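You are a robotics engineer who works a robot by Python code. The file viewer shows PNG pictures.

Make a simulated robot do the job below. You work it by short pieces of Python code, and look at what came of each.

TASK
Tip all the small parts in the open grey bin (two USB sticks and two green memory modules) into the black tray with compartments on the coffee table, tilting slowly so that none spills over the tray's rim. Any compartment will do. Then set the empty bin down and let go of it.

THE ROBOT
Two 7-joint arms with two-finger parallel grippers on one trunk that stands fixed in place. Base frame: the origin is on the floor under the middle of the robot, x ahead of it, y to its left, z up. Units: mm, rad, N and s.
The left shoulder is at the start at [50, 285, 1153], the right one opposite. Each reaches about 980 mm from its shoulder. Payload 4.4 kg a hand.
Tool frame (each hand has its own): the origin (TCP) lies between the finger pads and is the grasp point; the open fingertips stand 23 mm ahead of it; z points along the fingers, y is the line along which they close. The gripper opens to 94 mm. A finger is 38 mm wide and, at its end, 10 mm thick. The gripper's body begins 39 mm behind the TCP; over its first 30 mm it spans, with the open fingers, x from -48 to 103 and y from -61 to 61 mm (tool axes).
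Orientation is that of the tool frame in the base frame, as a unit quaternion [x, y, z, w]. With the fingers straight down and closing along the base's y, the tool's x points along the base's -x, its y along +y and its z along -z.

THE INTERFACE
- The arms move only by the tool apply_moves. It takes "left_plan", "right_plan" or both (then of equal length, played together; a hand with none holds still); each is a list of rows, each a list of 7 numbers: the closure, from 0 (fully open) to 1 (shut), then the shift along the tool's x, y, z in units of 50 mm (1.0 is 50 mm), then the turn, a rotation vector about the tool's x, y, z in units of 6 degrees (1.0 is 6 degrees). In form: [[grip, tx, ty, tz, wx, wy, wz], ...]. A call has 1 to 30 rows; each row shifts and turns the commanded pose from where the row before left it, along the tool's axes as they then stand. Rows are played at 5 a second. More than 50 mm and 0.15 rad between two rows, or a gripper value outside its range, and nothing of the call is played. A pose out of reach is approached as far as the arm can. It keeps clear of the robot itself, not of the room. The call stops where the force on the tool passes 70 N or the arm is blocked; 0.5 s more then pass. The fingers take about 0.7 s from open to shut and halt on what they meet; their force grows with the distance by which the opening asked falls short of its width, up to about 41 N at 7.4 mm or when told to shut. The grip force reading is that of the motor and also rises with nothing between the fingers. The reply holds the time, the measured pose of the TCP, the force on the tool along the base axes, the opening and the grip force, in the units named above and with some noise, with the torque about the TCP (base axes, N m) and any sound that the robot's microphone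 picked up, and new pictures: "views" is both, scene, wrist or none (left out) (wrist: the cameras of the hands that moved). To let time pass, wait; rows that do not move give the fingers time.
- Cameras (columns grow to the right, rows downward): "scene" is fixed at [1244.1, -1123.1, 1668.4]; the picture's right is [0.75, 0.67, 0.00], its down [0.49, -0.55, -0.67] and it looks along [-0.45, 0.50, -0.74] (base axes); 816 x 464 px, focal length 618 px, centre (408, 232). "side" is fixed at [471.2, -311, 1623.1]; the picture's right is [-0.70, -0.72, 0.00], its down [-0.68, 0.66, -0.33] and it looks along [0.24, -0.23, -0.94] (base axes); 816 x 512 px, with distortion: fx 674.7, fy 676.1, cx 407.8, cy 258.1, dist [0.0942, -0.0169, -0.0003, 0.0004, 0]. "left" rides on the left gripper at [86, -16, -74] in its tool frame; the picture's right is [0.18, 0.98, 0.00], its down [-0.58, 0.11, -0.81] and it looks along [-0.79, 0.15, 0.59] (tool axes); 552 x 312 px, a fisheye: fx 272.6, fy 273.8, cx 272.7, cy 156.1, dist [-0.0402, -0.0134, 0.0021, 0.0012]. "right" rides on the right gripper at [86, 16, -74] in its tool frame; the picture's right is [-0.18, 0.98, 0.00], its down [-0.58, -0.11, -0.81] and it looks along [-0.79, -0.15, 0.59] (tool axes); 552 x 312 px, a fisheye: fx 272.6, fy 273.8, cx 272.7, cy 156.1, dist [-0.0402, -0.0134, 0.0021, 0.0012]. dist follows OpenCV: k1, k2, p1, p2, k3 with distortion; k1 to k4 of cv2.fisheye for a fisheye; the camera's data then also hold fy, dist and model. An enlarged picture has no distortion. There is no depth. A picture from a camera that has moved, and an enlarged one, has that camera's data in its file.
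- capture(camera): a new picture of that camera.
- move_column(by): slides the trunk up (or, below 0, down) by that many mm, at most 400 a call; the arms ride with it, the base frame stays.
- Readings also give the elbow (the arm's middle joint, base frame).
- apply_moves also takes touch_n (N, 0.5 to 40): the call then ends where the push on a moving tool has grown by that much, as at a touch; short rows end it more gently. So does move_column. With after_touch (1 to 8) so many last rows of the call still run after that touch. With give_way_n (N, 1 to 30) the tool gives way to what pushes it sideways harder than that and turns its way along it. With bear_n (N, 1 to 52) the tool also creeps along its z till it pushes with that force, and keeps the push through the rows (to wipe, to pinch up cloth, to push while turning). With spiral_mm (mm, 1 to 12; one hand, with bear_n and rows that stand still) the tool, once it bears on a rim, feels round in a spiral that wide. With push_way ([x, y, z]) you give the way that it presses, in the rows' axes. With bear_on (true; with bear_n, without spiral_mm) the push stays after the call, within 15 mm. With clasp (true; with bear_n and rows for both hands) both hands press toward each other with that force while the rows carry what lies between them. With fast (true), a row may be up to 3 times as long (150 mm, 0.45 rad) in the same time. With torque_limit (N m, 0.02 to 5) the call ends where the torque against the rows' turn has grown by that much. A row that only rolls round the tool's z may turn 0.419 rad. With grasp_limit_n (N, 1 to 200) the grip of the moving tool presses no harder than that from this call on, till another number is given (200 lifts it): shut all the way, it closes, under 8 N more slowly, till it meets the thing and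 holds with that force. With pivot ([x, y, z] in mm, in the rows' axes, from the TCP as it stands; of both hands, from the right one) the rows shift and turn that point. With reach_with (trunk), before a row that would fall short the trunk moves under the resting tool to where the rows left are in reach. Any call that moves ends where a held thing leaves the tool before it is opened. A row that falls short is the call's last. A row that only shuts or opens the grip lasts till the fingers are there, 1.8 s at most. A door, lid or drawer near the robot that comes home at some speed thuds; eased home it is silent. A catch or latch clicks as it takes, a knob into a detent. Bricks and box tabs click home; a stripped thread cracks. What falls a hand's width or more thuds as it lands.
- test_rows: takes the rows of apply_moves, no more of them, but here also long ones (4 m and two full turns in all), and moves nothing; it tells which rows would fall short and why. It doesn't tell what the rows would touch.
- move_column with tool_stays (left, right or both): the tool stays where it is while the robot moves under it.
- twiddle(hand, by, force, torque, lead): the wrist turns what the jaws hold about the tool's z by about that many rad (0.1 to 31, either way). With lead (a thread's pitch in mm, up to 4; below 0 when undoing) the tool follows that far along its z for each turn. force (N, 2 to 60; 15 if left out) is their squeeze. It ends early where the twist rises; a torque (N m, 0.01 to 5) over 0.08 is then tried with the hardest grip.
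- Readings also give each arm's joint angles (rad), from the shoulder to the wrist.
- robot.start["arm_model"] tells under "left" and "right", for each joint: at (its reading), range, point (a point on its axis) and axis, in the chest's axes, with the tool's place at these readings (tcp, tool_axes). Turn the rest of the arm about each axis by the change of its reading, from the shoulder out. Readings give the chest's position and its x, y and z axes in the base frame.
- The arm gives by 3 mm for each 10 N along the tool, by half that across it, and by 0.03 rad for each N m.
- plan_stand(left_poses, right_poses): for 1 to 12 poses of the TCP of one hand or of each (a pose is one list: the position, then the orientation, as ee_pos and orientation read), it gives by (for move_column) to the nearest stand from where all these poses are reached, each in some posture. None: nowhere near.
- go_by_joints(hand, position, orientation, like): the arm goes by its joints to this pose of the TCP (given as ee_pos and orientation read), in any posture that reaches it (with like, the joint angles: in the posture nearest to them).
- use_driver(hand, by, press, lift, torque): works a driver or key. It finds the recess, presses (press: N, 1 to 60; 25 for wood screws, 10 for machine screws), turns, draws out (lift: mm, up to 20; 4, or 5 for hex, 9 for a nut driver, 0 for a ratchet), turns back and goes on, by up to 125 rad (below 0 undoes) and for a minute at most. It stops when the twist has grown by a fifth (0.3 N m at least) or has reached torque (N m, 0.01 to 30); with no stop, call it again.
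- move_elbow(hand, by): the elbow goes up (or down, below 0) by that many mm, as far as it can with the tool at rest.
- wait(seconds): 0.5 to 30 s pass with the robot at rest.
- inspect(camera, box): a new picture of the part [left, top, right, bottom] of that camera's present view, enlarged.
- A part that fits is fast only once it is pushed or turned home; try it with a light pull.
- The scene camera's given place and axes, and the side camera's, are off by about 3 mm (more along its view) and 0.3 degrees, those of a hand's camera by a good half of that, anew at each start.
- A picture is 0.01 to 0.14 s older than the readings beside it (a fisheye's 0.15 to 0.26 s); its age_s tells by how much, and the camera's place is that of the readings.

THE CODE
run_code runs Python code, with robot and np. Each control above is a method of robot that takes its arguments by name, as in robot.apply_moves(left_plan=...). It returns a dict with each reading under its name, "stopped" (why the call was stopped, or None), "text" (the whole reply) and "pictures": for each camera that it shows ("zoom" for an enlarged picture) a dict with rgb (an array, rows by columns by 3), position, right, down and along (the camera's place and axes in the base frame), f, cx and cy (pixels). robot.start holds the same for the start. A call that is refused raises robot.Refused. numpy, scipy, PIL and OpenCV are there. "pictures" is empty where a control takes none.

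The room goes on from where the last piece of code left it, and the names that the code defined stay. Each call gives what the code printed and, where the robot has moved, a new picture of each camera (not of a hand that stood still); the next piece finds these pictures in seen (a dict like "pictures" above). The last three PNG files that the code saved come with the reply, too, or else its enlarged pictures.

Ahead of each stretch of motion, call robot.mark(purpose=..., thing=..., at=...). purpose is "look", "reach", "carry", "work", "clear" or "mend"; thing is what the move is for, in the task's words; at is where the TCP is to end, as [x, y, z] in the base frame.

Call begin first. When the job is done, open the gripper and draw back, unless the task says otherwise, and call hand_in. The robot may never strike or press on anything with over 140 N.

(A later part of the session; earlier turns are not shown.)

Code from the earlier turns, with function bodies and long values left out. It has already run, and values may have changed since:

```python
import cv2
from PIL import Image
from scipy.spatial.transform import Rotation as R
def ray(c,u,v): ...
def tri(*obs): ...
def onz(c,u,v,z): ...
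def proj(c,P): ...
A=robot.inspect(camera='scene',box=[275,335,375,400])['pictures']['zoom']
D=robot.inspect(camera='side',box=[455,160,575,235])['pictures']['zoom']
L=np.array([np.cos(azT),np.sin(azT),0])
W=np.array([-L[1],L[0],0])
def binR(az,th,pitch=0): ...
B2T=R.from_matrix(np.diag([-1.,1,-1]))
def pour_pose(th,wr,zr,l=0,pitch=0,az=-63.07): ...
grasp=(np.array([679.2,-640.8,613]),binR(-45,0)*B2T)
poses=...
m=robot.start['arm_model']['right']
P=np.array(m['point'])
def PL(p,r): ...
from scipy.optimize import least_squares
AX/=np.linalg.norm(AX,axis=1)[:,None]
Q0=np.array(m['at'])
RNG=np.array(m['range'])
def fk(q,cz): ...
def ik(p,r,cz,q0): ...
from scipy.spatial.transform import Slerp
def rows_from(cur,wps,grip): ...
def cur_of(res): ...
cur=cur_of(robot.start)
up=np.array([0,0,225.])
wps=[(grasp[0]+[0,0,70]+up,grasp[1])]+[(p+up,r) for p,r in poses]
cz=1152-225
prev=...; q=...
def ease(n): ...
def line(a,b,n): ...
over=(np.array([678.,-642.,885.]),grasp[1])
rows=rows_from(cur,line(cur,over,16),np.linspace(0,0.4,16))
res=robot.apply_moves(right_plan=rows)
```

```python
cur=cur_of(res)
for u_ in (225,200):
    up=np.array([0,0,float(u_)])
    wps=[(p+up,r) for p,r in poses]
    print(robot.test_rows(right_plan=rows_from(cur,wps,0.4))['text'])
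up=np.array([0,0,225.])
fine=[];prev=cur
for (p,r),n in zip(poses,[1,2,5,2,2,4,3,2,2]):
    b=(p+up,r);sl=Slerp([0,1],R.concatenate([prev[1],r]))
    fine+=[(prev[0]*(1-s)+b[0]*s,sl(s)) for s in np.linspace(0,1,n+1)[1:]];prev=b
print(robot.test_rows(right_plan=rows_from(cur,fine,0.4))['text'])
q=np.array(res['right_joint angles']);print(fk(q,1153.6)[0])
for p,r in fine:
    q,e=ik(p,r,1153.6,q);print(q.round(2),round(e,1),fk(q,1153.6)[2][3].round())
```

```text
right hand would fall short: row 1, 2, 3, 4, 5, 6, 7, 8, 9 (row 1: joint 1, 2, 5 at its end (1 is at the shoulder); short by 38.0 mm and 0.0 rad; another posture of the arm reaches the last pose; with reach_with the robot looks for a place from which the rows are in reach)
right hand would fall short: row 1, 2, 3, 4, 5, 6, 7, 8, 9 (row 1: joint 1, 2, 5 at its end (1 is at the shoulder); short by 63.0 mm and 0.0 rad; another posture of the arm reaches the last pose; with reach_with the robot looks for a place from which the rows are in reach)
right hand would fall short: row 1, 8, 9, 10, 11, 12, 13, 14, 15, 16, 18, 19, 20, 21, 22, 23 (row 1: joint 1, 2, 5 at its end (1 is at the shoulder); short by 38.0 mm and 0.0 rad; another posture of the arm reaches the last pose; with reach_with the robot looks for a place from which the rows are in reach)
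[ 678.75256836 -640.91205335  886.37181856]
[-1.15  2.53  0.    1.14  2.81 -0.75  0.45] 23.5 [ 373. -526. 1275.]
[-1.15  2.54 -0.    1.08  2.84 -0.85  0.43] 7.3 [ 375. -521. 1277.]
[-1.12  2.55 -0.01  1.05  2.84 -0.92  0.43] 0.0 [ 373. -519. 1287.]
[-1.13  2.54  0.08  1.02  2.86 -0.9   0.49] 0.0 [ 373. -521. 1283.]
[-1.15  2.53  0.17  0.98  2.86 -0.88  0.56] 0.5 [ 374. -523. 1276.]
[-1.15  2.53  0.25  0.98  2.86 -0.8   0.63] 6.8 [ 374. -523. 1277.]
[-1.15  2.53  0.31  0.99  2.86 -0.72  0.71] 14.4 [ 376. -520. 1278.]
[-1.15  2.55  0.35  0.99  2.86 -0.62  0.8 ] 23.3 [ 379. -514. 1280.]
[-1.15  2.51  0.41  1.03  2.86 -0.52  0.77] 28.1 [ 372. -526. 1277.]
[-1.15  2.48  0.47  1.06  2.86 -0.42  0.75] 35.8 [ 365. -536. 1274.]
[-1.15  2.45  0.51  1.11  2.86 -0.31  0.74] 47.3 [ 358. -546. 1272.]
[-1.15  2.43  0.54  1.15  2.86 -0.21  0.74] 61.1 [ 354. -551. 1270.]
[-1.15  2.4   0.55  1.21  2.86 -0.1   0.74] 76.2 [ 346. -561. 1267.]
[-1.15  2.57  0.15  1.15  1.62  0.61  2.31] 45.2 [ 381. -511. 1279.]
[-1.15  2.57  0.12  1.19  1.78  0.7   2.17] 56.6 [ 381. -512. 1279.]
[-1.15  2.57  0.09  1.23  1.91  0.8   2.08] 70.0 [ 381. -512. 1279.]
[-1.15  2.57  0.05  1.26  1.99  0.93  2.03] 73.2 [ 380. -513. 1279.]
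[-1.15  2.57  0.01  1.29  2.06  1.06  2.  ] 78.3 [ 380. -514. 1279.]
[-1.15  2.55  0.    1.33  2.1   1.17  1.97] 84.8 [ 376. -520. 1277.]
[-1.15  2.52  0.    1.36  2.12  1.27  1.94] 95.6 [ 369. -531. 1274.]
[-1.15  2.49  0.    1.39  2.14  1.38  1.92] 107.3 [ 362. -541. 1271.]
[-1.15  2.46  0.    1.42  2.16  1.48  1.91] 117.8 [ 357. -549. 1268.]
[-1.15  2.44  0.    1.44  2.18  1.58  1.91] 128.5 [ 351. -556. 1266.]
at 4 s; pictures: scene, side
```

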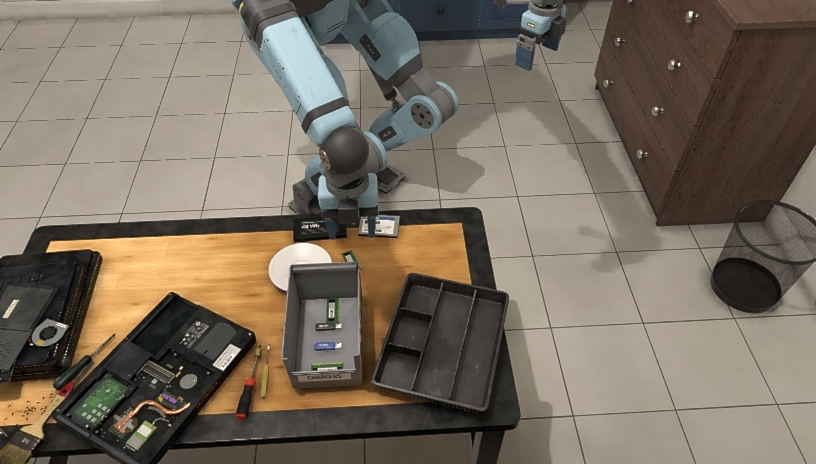

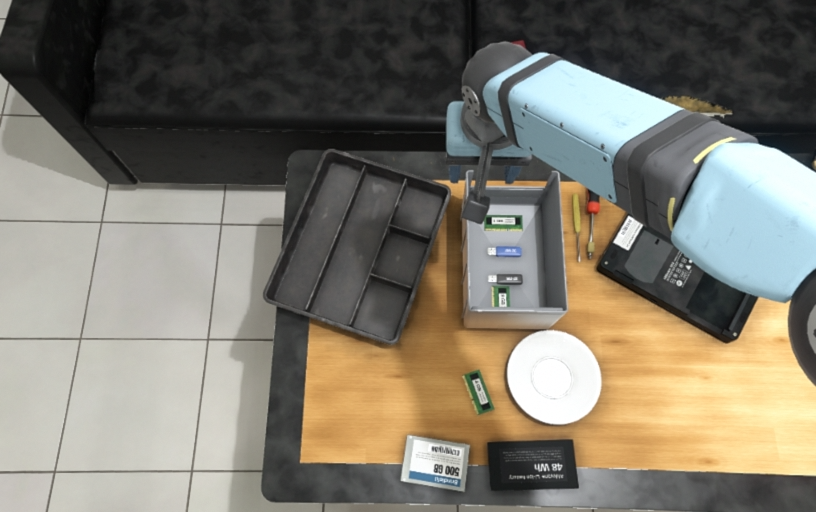

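```python
over=(np.array([678.,-642.,880.]),grasp[1])
ql,e=ik(over[0],over[1],1153,np.array([1.19,1.0,-1.14,1.06,1.34,-1.56,0.8]));print(ql,e)
robot.mark(purpose='reach',thing='open grey bin',at=[678,-642,613])
try:
    res=robot.go_by_joints(hand='right',position=list(map(float,over[0])),orientation=list(map(float,over[1].as_quat())),like=list(map(float,ql)))
    print(res['text'])
except robot.Refused as ex:
    print('refused',ex)
```

```text
[ 1.16307399  0.99137901 -1.14445085  1.04369754  1.34193299 -1.52878614
  0.79522942] 0.0001784889640481395
time_s: 9.6
left_ee_pos: [649.2, -29.0, 935.6]
left_orientation: [-0.001, 1.0, 0.0, 0.0]
left_contact_force: [0.9, 0.4, -0.7]
left_moment: [0.01, 0.02, -0.03]
left_gripper_width: 94.0
left_finger_force: 0.0
left_joint angles: [1.018, -0.033, -0.834, 1.293, 0.75, -2.004, 0.918]
left_elbow: [415.5, 259.0, 943.2]
right_ee_pos: [677.1, -642.2, 880.2]
right_orientation: [0.383, 0.924, -0.001, 0.003]
right_contact_force: [0.2, 0.5, -0.8]
right_moment: [-0.02, -0.01, 0.03]
right_gripper_width: 56.3
right_finger_force: 0.2
right_joint angles: [1.129, 0.984, -1.079, 1.047, 1.304, -1.548, 0.792]
right_elbow: [277.9, -624.6, 1055.9]
trunk travel left (down, up): [-232.0, 331.0]
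chest position: [0.3, -0.5, 1151.6]
chest axes: [[1.0, 0.0, 0.0002], [0.0, 1.0, -0.0001], [-0.0002, 0.0001, 1.0]]
at 10 s; pictures: scene, right, side
```

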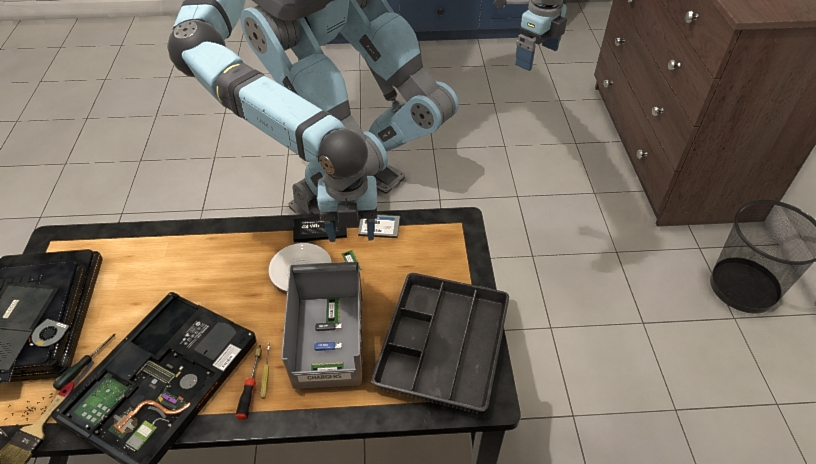

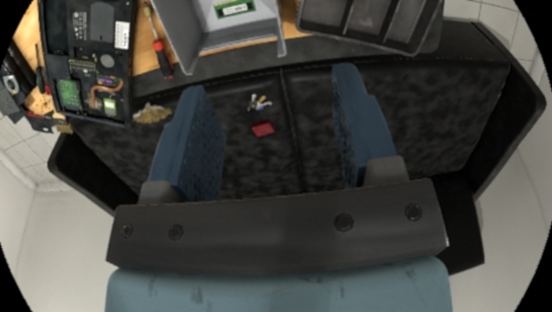

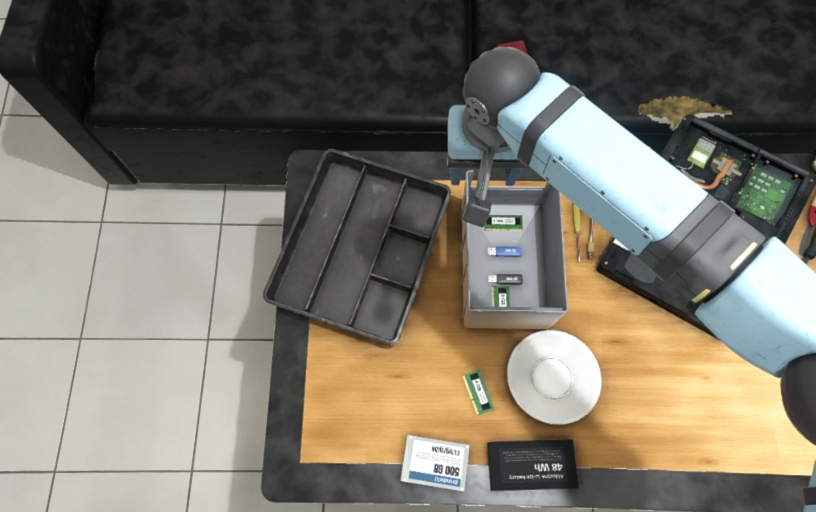

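```python
cur=cur_of(res);H0=seen['right']
print(proj(H0,[[754,-732.2,633.6],[664.7,-821.1,633.8],[752.8,-731.4,578.4],[664.2,-820.1,578.3]]))
up=np.array([0,0,220.])
fine=[];prev=cur
for (p,r),n in zip(poses,[1,2,5,2,2,4,3,2,2]):
    b=(p+up,r);sl=Slerp([0,1],R.concatenate([prev[1],r]))
    fine+=[(prev[0]*(1-s)+b[0]*s,sl(s)) for s in np.linspace(0,1,n+1)[1:]];prev=b
t=robot.test_rows(right_plan=rows_from(cur,fine,0.4))['text'];print(t)
if t.startswith('every'):
    robot.mark(purpose='reach',thing='open grey bin',at=[678,-642,613])
    res=robot.move_column(by=-220);print(res['text'])
```

```text
[[280.24622411  55.78948375]
 [195.62458751  71.83007466]
 [279.01246876  36.35886849]
 [202.75948584  51.46646719]]
every row is in reach
time_s: 13.0
left_ee_pos: [647.7, -28.8, 716.3]
left_orientation: [-0.001, 1.0, 0.0, 0.0]
left_contact_force: [-0.6, 0.3, -0.7]
left_moment: [-0.01, -0.03, 0.01]
left_gripper_width: 94.0
left_finger_force: 0.0
left_joint angles: [1.019, -0.031, -0.834, 1.295, 0.752, -2.004, 0.918]
left_elbow: [414.9, 255.9, 723.1]
right_ee_pos: [679.0, -642.6, 659.8]
right_orientation: [0.383, 0.924, -0.001, 0.003]
right_contact_force: [-0.9, -0.1, 0.8]
right_moment: [0.0, 0.02, 0.02]
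right_gripper_width: 56.3
right_finger_force: 0.0
right_joint angles: [1.138, 0.986, -1.091, 1.047, 1.311, -1.545, 0.794]
right_elbow: [279.6, -624.1, 839.6]
trunk travel left (down, up): [-12.0, 551.0]
chest position: [0.7, 0.2, 932.7]
chest axes: [[1.0, 0.0, -0.0001], [0.0, 1.0, 0.0001], [0.0001, -0.0001, 1.0]]
at 13 s; pictures: scene, right, left, side
```

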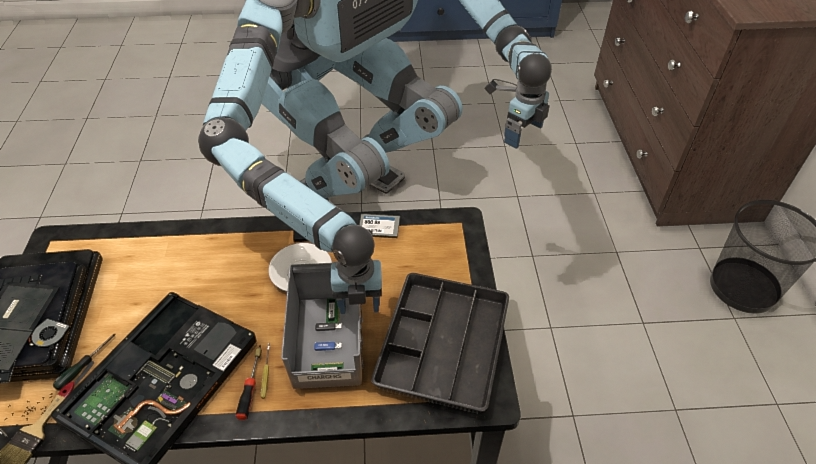

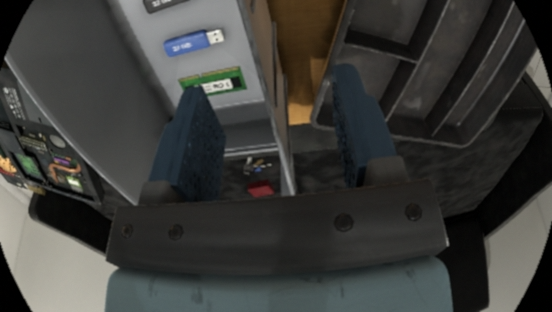

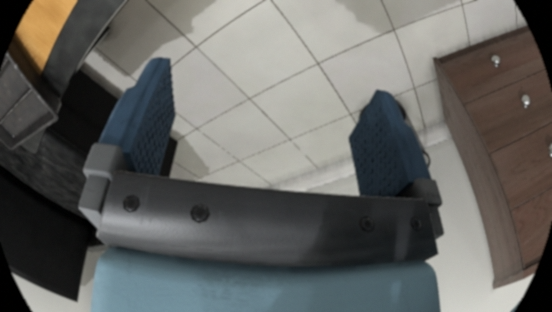

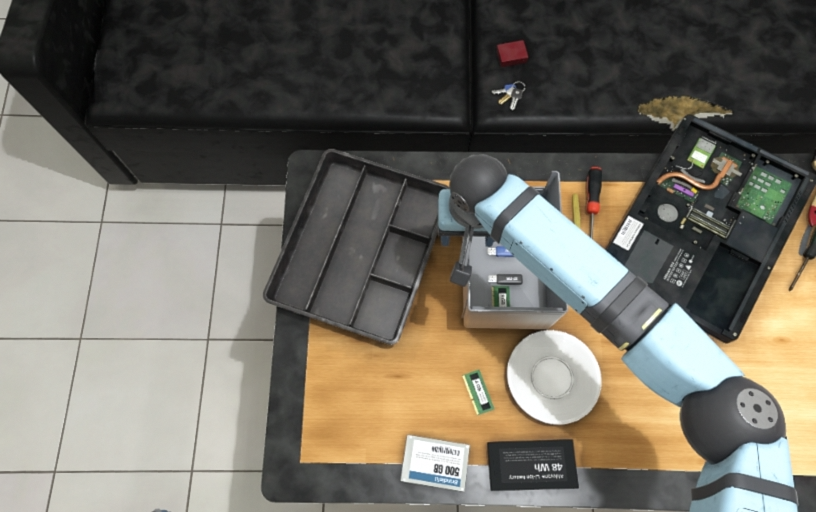

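```python
J=robot.inspect(camera='right',box=[160,0,370,200])['pictures']['zoom']
K=robot.inspect(camera='scene',box=[320,265,400,335])['pictures']['zoom']
def draw(c,pts,name,scale=1):
    im=cv2.resize(np.ascontiguousarray(c['rgb']),None,fx=scale,fy=scale,interpolation=cv2.INTER_CUBIC)
    for u,v in proj(c,pts): cv2.circle(im,(int(round((u+.5)*scale-.5)),int(round((v+.5)*scale-.5))),2,(255,0,0),-1)
    Image.fromarray(im).save(name)
a=np.array([.7071,-.7071,0]);b=np.array([.7071,.7071,0])
pts=[np.array([678.7,-641.4,633])+a*s for s in range(-60,120,20)]+[[693,-712.2,515.3],[645.4,-759.9,515.3],[662,-687.3,519.2],[752.8,-731.4,578.4]]
draw(J,np.array(pts),'j.png',2)
cur=cur_of(res)
tips=[cur[0]+cur[1].apply([x,y,23]) for x in (-19,19) for y in (-28,28,-38,38)]
draw(K,np.array(tips+pts),'k.png')
M=robot.inspect(camera='side',box=[420,190,520,290])['pictures']['zoom']
draw(M,np.array(tips+pts),'m.png')
```

```text
at 13 s; pictures: j.png, k.png, m.png
```

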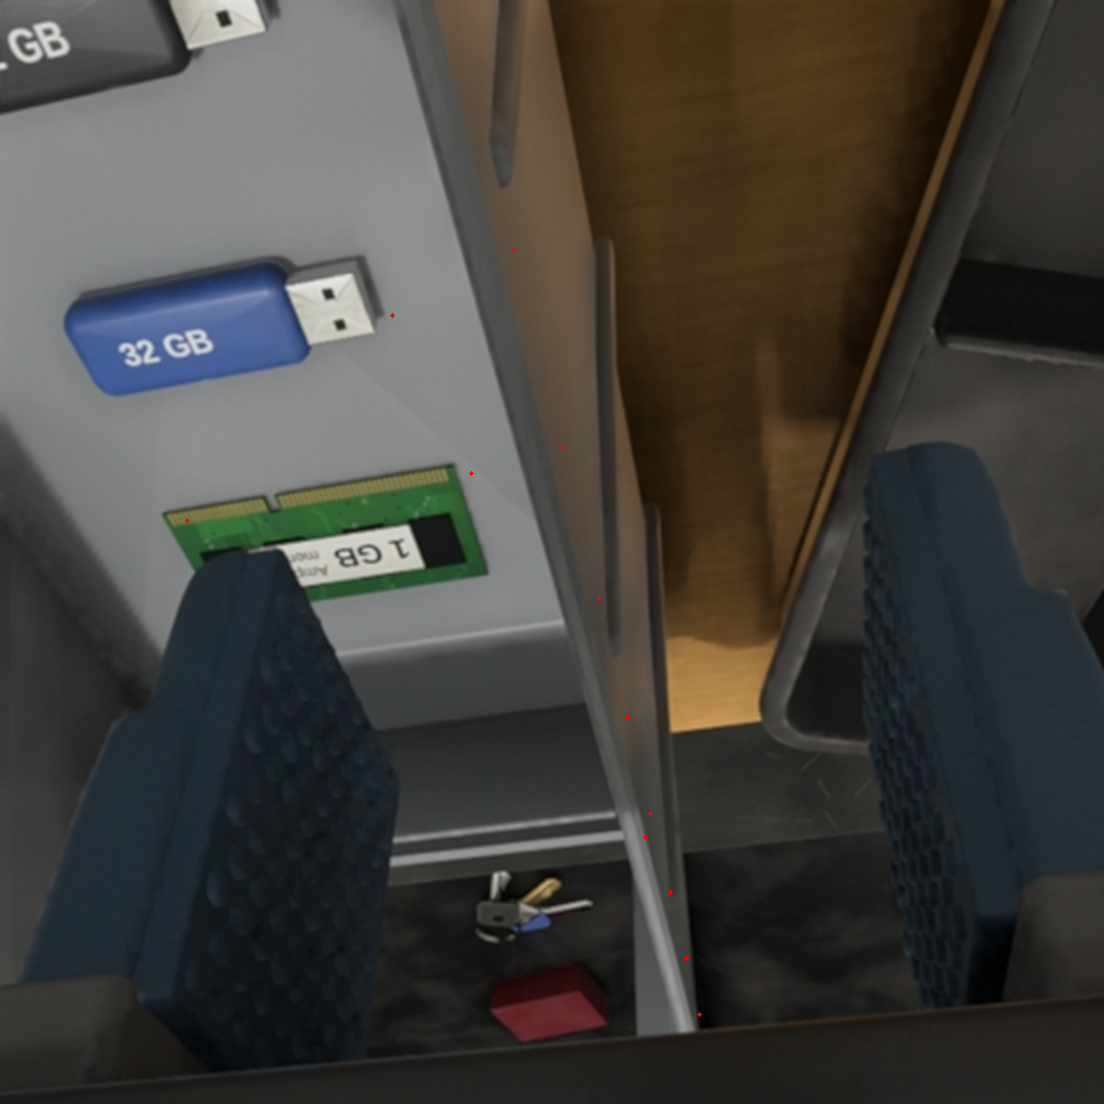

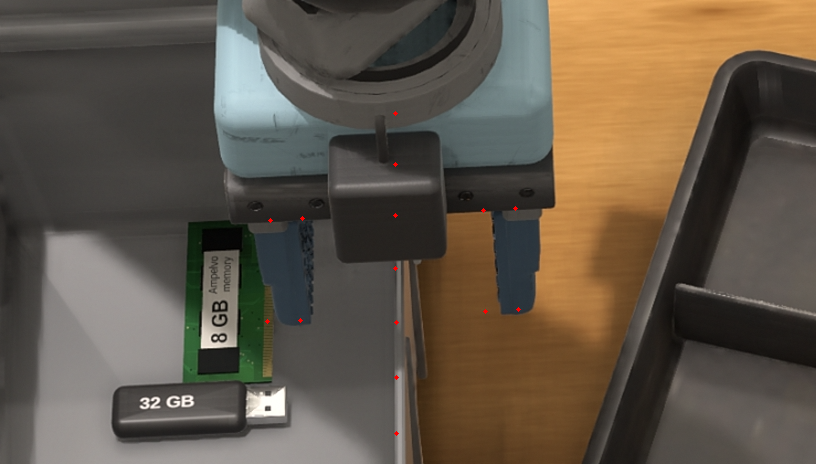

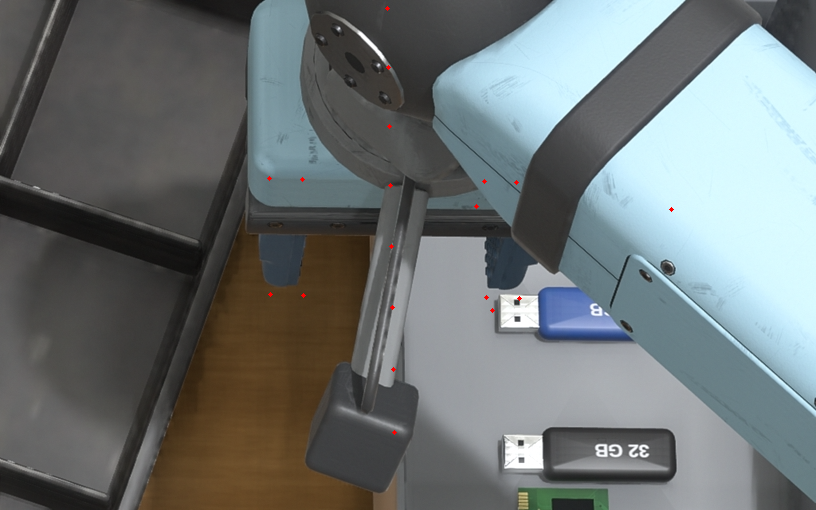

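```python
c0=np.array([678.7,-641.4,633])
def ab(p): return np.round([(p-c0)@a,(p-c0)@b,p[2]],1)
print('tcp',ab(cur[0]))
for u,v in [(413,0),(487,280),(558,550),(630,820),(686,1025)]: print('wall',ab(onz(J,u/2,v/2,633)))
for u,v in [(503,185),(614,654)]: print('rib',ab(onz(J,u/2,v/2,622)))
print(tri((J,455/2,464/2),(D,201,478),(A,540,194)),tri((J,163/2,513/2),(D,462,481),(A,311,206)))
for z in (511,513,515,517):
    p1,p2=onz(J,455/2,464/2,z),onz(J,163/2,513/2,z);print(z,p1,np.linalg.norm(p1-p2))
print('tray cross div',onz(J,945/2,342/2,538))
```

```text
tcp [ 1.100e+00 -6.000e-01  6.598e+02]
wall [-59.  -3. 633.]
wall [-37.7  -3.  633. ]
wall [ -7.4  -3.  633. ]
wall [ 41.2  -3.  633. ]
wall [103.8  -2.8 633. ]
rib [-40.7  -1.3 622. ]
rib [ 19.3  -1.5 622. ]
(array([ 691.7, -712.4,  514.2]), [2.3, 1.4, 2.8]) (array([ 643.6, -760.2,  515.2]), [3.4, 1.2, 3.3])
511 [ 690.3 -715.   511. ] 70.56939846704091
513 [ 689.7 -713.7  513. ] 69.86229312010884
515 [ 689.2 -712.4  515. ] 69.22578999188097
517 [ 688.6 -711.1  517. ] 68.58950357015277
tray cross div [ 743.1 -625.5  538. ]
at 13 s; pictures: none, as the robot has not moved
```

```python
gp=c0+a*(-10)+b*(-3.1);gp[2]=612
grasp=(gp,binR(-45,0)*B2T)
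wps=line(cur,grasp,5)+[grasp]*2
rows=rows_from(cur,wps,[0.42,0.48,0.55,0.62,0.7,1,1])
robot.mark(purpose='reach',thing='open grey bin',at=list(map(float,gp.round())))
res=robot.apply_moves(right_plan=rows);print(res['text']);print(gp)
```

```text
time_s: 15.0
left_ee_pos: [647.6, -28.6, 716.0]
left_orientation: [-0.001, 1.0, 0.0, 0.0]
left_contact_force: [-0.3, -0.1, -0.6]
left_mean force: [-0.41, 0.33, 0.0]
left_moment: [0.02, 0.02, 0.01]
left_gripper_width: 94.0
left_finger_force: 0.1
left_joint angles: [1.019, -0.031, -0.834, 1.295, 0.752, -2.004, 0.918]
left_elbow: [414.9, 255.9, 723.1]
right_ee_pos: [667.6, -637.0, 613.6]
right_orientation: [0.383, 0.924, -0.006, -0.004]
right_contact_force: [-0.9, 0.2, 2.0]
right_mean force: [-0.19, 0.31, 1.99]
right_moment: [-0.3, 0.4, -0.02]
right_gripper_width: 2.8
right_finger_force: 40.8
right_joint angles: [1.063, 0.979, -1.094, 1.054, 1.302, -1.489, 0.808]
right_elbow: [273.6, -624.9, 818.5]
right joints allow a turn about the tool's z of: [2.269, -3.665]
trunk travel left (down, up): [-12.0, 551.0]
chest position: [0.5, 0.4, 932.6]
chest axes: [[1.0, 0.0, 0.0002], [0.0, 1.0, -0.0002], [-0.0002, 0.0002, 1.0]]
[ 669.43699 -636.52101  612.     ]
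at 15 s; pictures: scene, right, side
```

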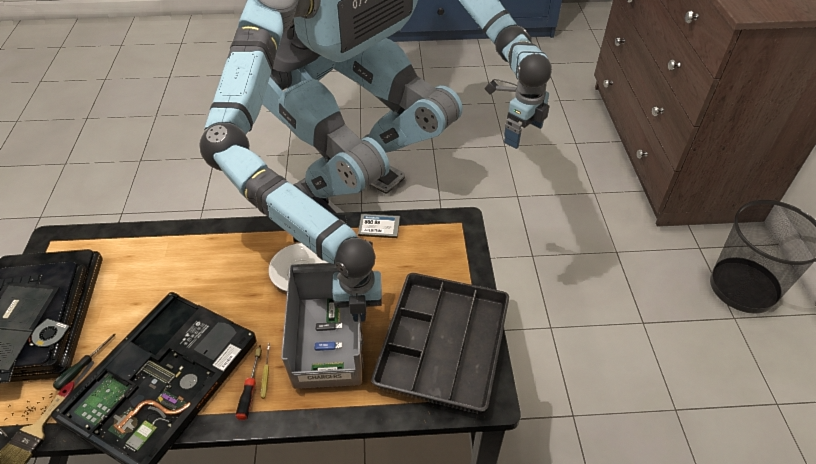

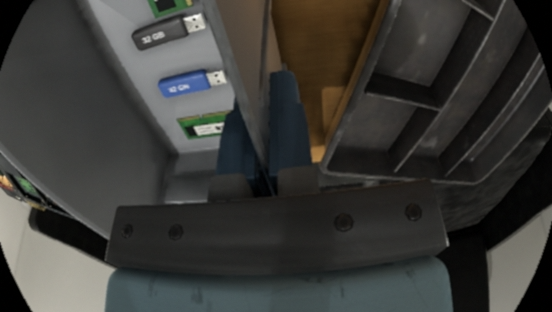

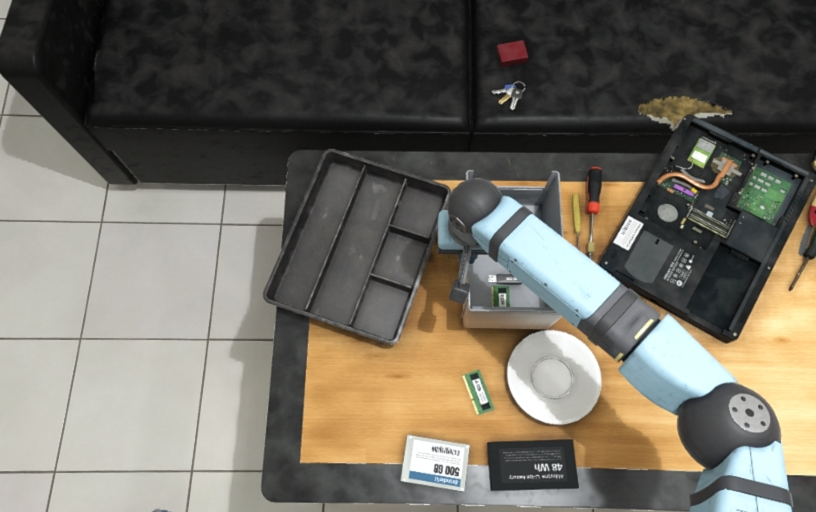

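```python
Hg=seen['right'];Jg=robot.inspect(camera='right',box=[120,0,330,200])['pictures']['zoom']
cur=cur_of(res);grasp_meas=cur
lift=(cur[0]+np.array([8,6,70.]),grasp[1])
robot.mark(purpose='carry',thing='open grey bin',at=list(map(float,lift[0].round())))
res=robot.apply_moves(right_plan=rows_from((cur[0],grasp[1]),line((cur[0],grasp[1]),lift,6),1));print(res['text'])
Jl=robot.inspect(camera='right',box=[120,0,330,200])['pictures']['zoom']
K=robot.inspect(camera='scene',box=[250,220,420,400])['pictures']['zoom']
```

```text
time_s: 16.7
left_ee_pos: [650.1, -28.7, 716.4]
left_orientation: [-0.001, 1.0, 0.001, -0.001]
left_contact_force: [0.7, 1.1, 1.0]
left_moment: [0.01, -0.02, 0.02]
left_gripper_width: 94.0
left_finger_force: 0.0
left_joint angles: [1.019, -0.031, -0.834, 1.295, 0.752, -2.004, 0.918]
left_elbow: [414.9, 255.9, 723.1]
right_ee_pos: [676.9, -632.5, 680.5]
right_orientation: [0.382, 0.924, 0.0, -0.004]
right_contact_force: [-0.2, 0.4, -3.7]
right_moment: [0.15, -0.15, 0.04]
right_gripper_width: 2.8
right_finger_force: 40.9
right_joint angles: [1.143, 0.988, -1.056, 1.084, 1.3, -1.599, 0.82]
right_elbow: [276.1, -629.2, 838.8]
right joints allow a turn about the tool's z of: [2.094, -3.84]
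trunk travel left (down, up): [-12.0, 551.0]
chest position: [0.9, -0.1, 932.6]
chest axes: [[1.0, 0.0, -0.0004], [0.0, 1.0, 0.0004], [0.0004, -0.0004, 1.0]]
at 17 s; pictures: scene, right, side, 045_zoom.png, 047_zoom.png, 048_zoom.png
```

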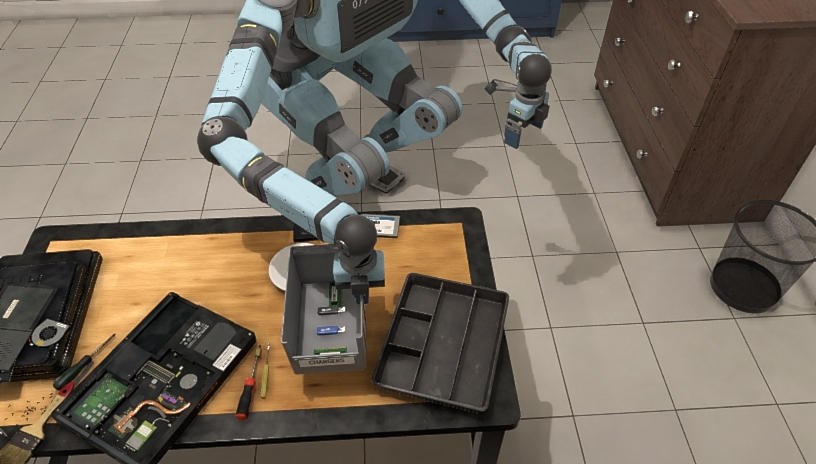

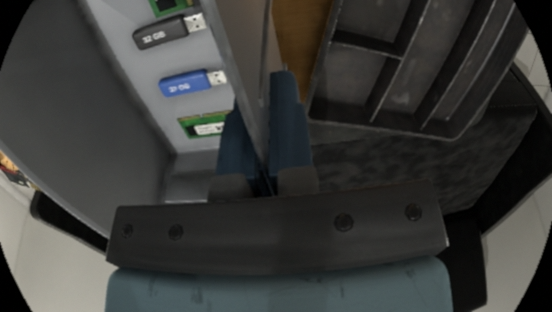

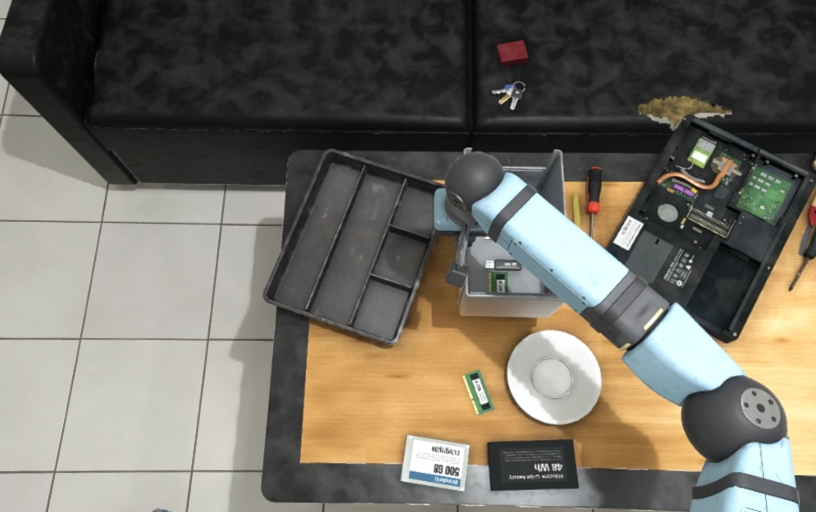

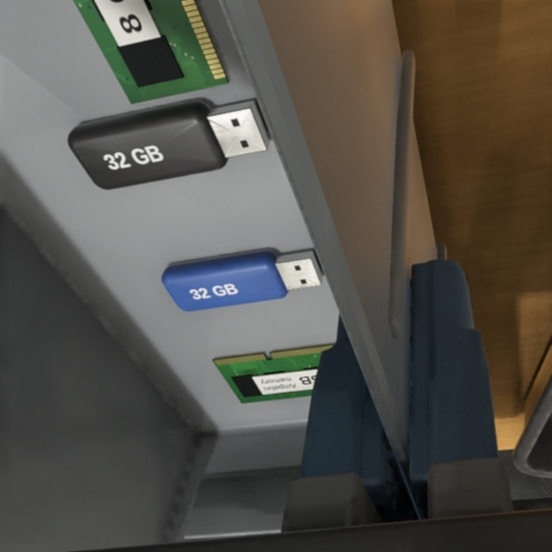

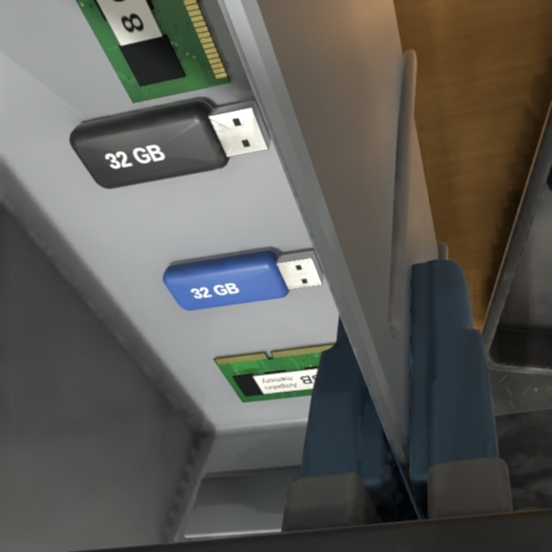

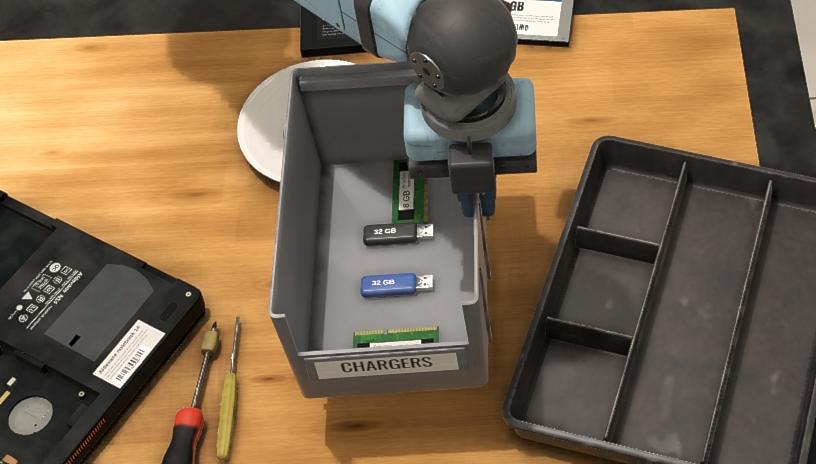

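```python
M=robot.inspect(camera='side',box=[430,140,600,325])['pictures']['zoom']
cur=cur_of(res)
G_b=np.array([-10,73.75,105.])
def bin_pts(pose,pb): 
    Rb=pose[1]*B2T.inv();return pose[0]+Rb.apply(np.array(pb,float)-G_b)
corn=[[x*117,y*74,125] for x in(-1,1) for y in(-1,1)]+[[x*115,y*72,0] for x in(-1,1) for y in(-1,1)]+[[117,63,125],[117,-63,125],[117,63,70],[117,-63,70]]
draw(K,bin_pts(cur,corn)+b*3,'k.png');draw(M,bin_pts(cur,corn)+b*1,'m.png')
```

```text
at 17 s; pictures: k.png, m.png
```

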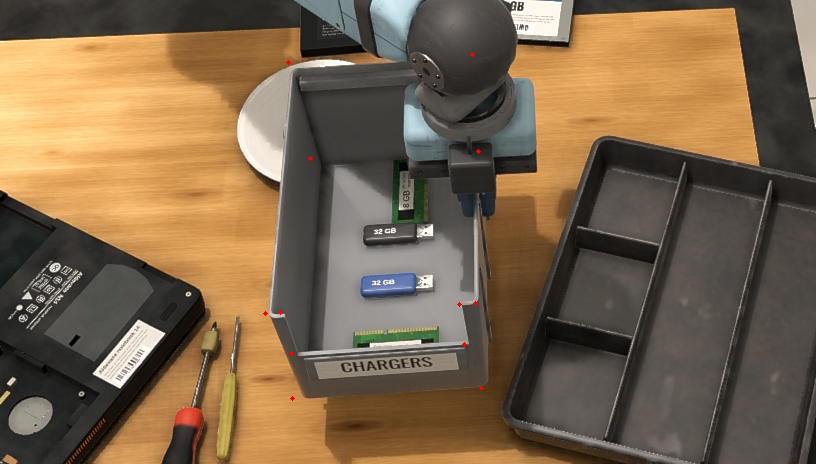

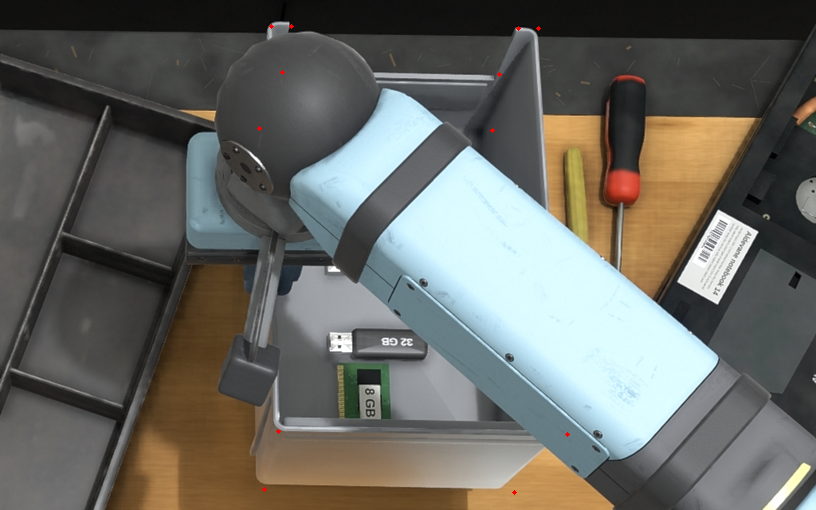

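```python
T=np.array([823.0,-534.5,0]);RIM_b=np.array([0,-73,122.])
rim0=bin_pts((cur[0],grasp[1]),[RIM_b])[0];w0,l0,z0=(rim0-T)@W,(rim0-T)@L,rim0[2];print(w0,l0,z0)
def sm(x): x=np.clip(x,0,1);return (1-np.cos(np.pi*x))/2
def carry(t):
    s=sm(t/0.75);th=80*sm(t)
    # lower edge of the bin (foot of the pouring wall)
    w_foot=w0+(16+122*np.sin(np.radians(80))-w0)*(0.65*s+0.35*sm(t))
    z_foot=(z0-122)+(568-(z0-122))*sm(t)
    return pour_pose(th,w_foot-122*np.sin(np.radians(th)),z_foot+122*np.cos(np.radians(th)),l0+(3-l0)*s,2.5*s,-45-18.07*s),th
wps=[]
for t in np.arange(1,31)/30:
    ps,th=carry(t);wps.append(ps);w=ps[0]-162*ps[1].apply([0,0,1]);bp=bin_pts(ps,corn)
    print(round(th),ps[0].round(),round(np.linalg.norm(w-[50,-285,932])),bp[:,2].min().round(),((bin_pts(ps,[RIM_b])[0]-T)@W).round())
rows=rows_from((cur[0],grasp[1]),wps,1)
print(robot.test_rows(right_plan=rows)['text'])
```

```text
-311.05159622483666 76.22951445733455 697.5
0 [ 678. -632.  681.] 723 575.0 -310.0
1 [ 682. -629.  683.] 724 575.0 -306.0
2 [ 688. -625.  685.] 727 575.0 -299.0
3 [ 697. -620.  689.] 730 575.0 -290.0
5 [ 707. -613.  693.] 734 575.0 -278.0
8 [ 720. -605.  698.] 739 574.0 -264.0
10 [ 733. -596.  704.] 744 574.0 -249.0
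13 [ 748. -587.  710.] 749 573.0 -231.0
16 [ 764. -578.  716.] 755 573.0 -213.0
20 [ 780. -568.  723.] 760 572.0 -194.0
24 [ 795. -559.  729.] 765 571.0 -173.0
28 [ 811. -549.  734.] 769 571.0 -153.0
32 [ 825. -541.  739.] 772 570.0 -133.0
36 [ 839. -533.  743.] 775 569.0 -113.0
40 [ 851. -525.  747.] 776 569.0 -93.0
44 [ 862. -518.  749.] 777 568.0 -75.0
48 [ 870. -513.  751.] 777 567.0 -58.0
52 [ 877. -508.  751.] 777 567.0 -42.0
56 [ 883. -504.  751.] 776 566.0 -29.0
60 [ 886. -502.  750.] 774 566.0 -17.0
64 [ 887. -501.  748.] 772 566.0 -8.0
67 [ 886. -501.  746.] 770 565.0 -2.0
70 [ 883. -502.  743.] 768 565.0 2.0
72 [ 881. -504.  741.] 766 565.0 5.0
75 [ 879. -505.  738.] 765 564.0 8.0
77 [ 877. -506.  736.] 764 564.0 11.0
78 [ 876. -507.  734.] 764 564.0 13.0
79 [ 875. -507.  732.] 764 564.0 15.0
80 [ 875. -507.  731.] 764 564.0 16.0
80 [ 875. -507.  731.] 764 564.0 16.0
every row is in reach
at 17 s; pictures: scene, side
```

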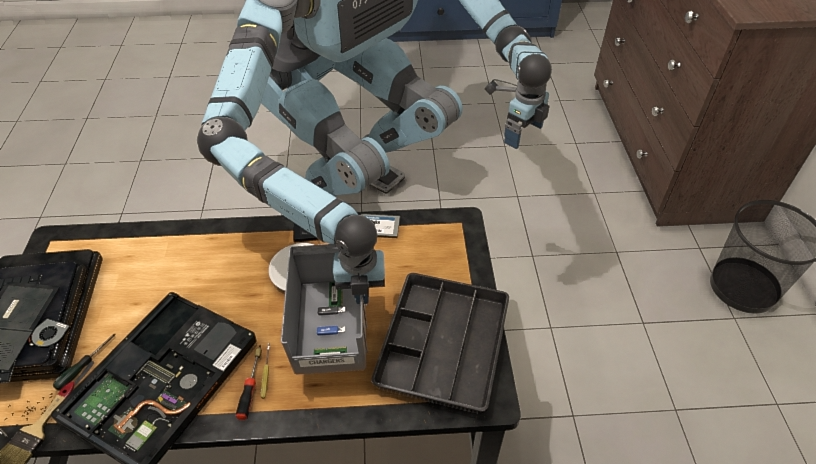

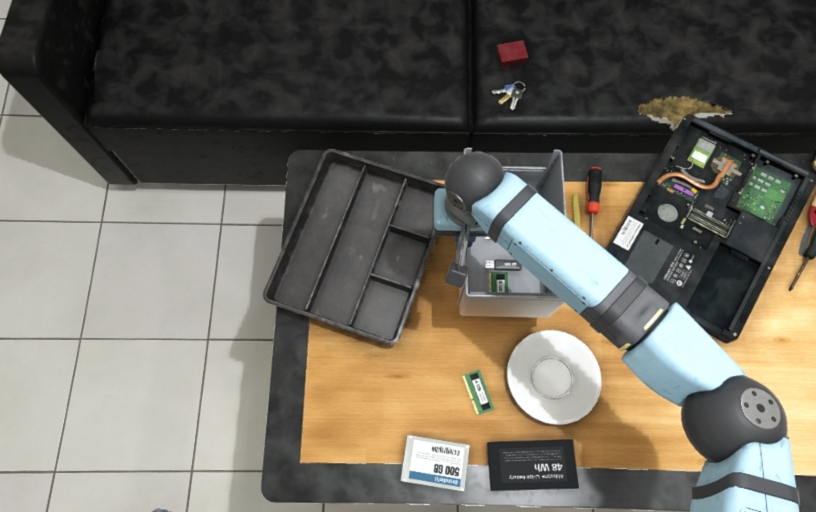

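```python
robot.mark(purpose='carry',thing='open grey bin',at=list(map(float,wps[-1][0].round())))
res=robot.apply_moves(right_plan=rows);print(res['text'])
cmd=wps[-1];cur=cur_of(res);print(cmd[0],cur[0],np.degrees((cur[1]*cmd[1].inv()).as_rotvec()))
K=robot.inspect(camera='scene',box=[340,240,540,420])['pictures']['zoom']
M=robot.inspect(camera='side',box=[220,110,480,360])['pictures']['zoom']
draw(K,bin_pts(cur,corn)+b*3,'k.png');draw(M,bin_pts(cur,corn)+b*1,'m.png')
```

```text
time_s: 23.2
left_ee_pos: [650.1, -28.6, 716.2]
left_orientation: [-0.001, 1.0, 0.0, -0.001]
left_contact_force: [0.0, -0.4, 0.2]
left_moment: [0.0, -0.01, 0.0]
left_gripper_width: 94.0
left_finger_force: 0.1
left_joint angles: [1.018, -0.031, -0.836, 1.293, 0.75, -2.002, 0.918]
left_elbow: [414.9, 255.9, 723.1]
right_ee_pos: [873.7, -504.9, 732.1]
right_orientation: [0.416, 0.648, 0.554, 0.318]
right_contact_force: [-0.9, -0.3, -3.4]
right_moment: [-0.08, 0.17, 0.01]
right_gripper_width: 2.8
right_finger_force: 41.2
right_joint angles: [0.915, 0.613, -0.436, 0.855, 1.836, -0.66, 0.476]
right_elbow: [335.6, -522.6, 736.1]
right joints allow a turn about the tool's z of: [2.618, -3.491]
trunk travel left (down, up): [-12.0, 551.0]
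chest position: [-0.7, 0.5, 933.4]
chest axes: [[1.0, 0.0, -0.0006], [0.0, 1.0, 0.0003], [0.0006, -0.0003, 1.0]]
[ 874.54148254 -507.40305115  731.05504842] [ 873.7 -504.9  732.1] [-0.03542928  0.71979711  0.01913856]
at 23 s; pictures: scene, right, side, k.png, m.png
```

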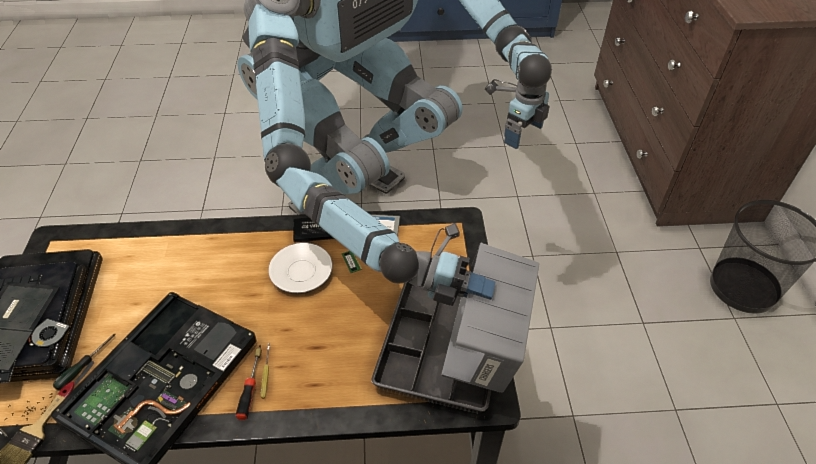

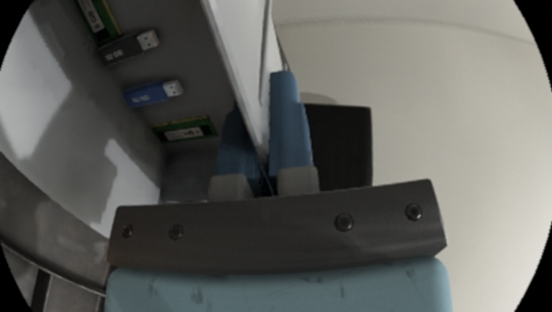

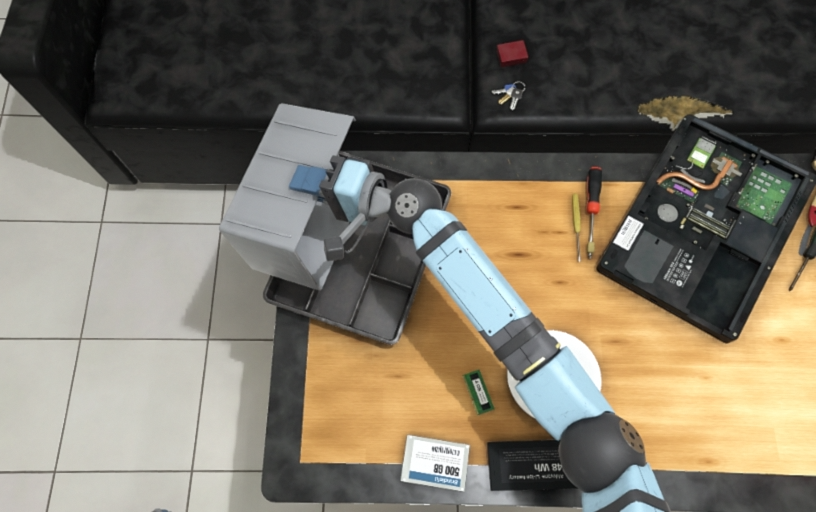

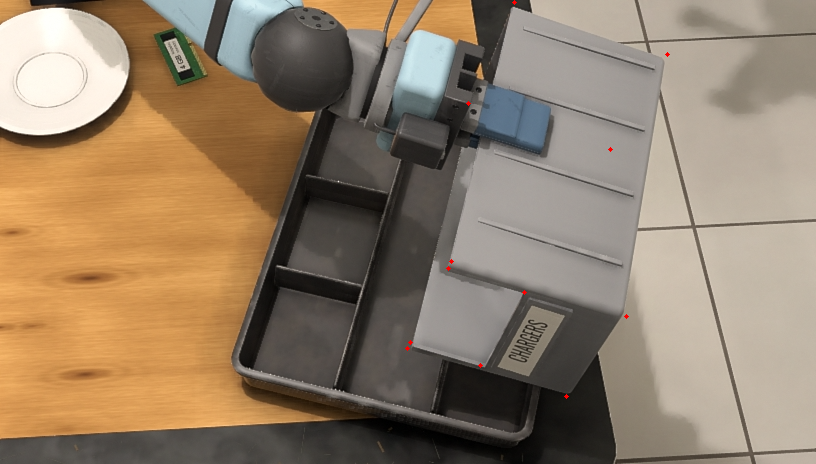

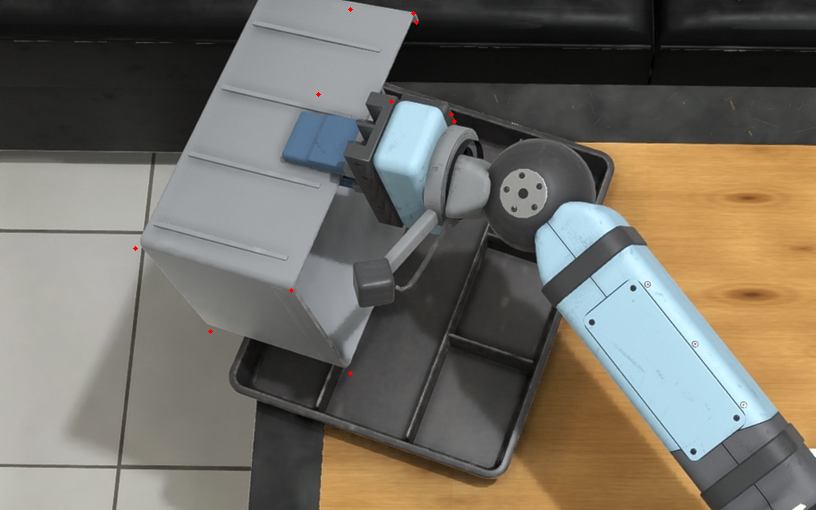

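```python
def zr(th):
    v=568+122*np.cos(np.radians(th));return 560+np.logaddexp(0,(v-560)/3)*3
def ramp(n,k=4):
    v=np.minimum(1,np.minimum(np.arange(1,n+1),np.arange(n,0,-1))/k);return np.cumsum(v)/v.sum()
wps=[pour_pose(th,16,zr(th),3,2.5) for th in 80+30*ramp(30)]
rows=rows_from(cmd,wps,1)
t=robot.test_rows(right_plan=rows)['text'];print(t)
assert t.startswith('every')
robot.mark(purpose='work',thing='small parts in the open grey bin, into the black tray',at=list(map(float,wps[-1][0].round())))
res=robot.apply_moves(right_plan=rows);print(res['text'])
cmd=wps[-1];cur=cur_of(res);print(cmd[0],cur[0],np.degrees((cur[1]*cmd[1].inv()).as_rotvec()))
K=robot.inspect(camera='scene',box=[340,240,540,420])['pictures']['zoom']
M=robot.inspect(camera='side',box=[220,110,480,360])['pictures']['zoom']
```

```text
every row is in reach
time_s: 29.4
left_ee_pos: [650.1, -28.6, 716.3]
left_orientation: [-0.001, 1.0, 0.0, -0.001]
left_contact_force: [0.6, -0.1, -0.1]
left_moment: [0.02, -0.01, 0.02]
left_gripper_width: 94.0
left_finger_force: 0.1
left_joint angles: [1.018, -0.031, -0.836, 1.293, 0.75, -2.002, 0.918]
left_elbow: [414.9, 255.9, 723.1]
right_ee_pos: [807.3, -539.5, 705.2]
right_orientation: [0.318, 0.48, 0.704, 0.416]
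right_contact_force: [0.0, -0.4, -3.2]
right_moment: [-0.15, 0.22, -0.01]
right_gripper_width: 2.8
right_finger_force: 40.7
right_joint angles: [0.649, 0.433, 0.126, 0.918, 2.234, -0.831, -0.176]
right_elbow: [296.8, -461.0, 640.1]
right joints allow a turn about the tool's z of: [3.316, -2.793]
trunk travel left (down, up): [-12.0, 551.0]
chest position: [-0.8, 0.5, 933.4]
chest axes: [[1.0, 0.0, -0.0005], [0.0, 1.0, 0.0003], [0.0005, -0.0003, 1.0]]
[ 806.43184197 -542.10687546  704.01368363] [ 807.3 -539.5  705.2] [ 0.11807681  0.36997341 -0.02740448]
at 29 s; pictures: scene, right, side, 059_zoom.png, 060_zoom.png
```

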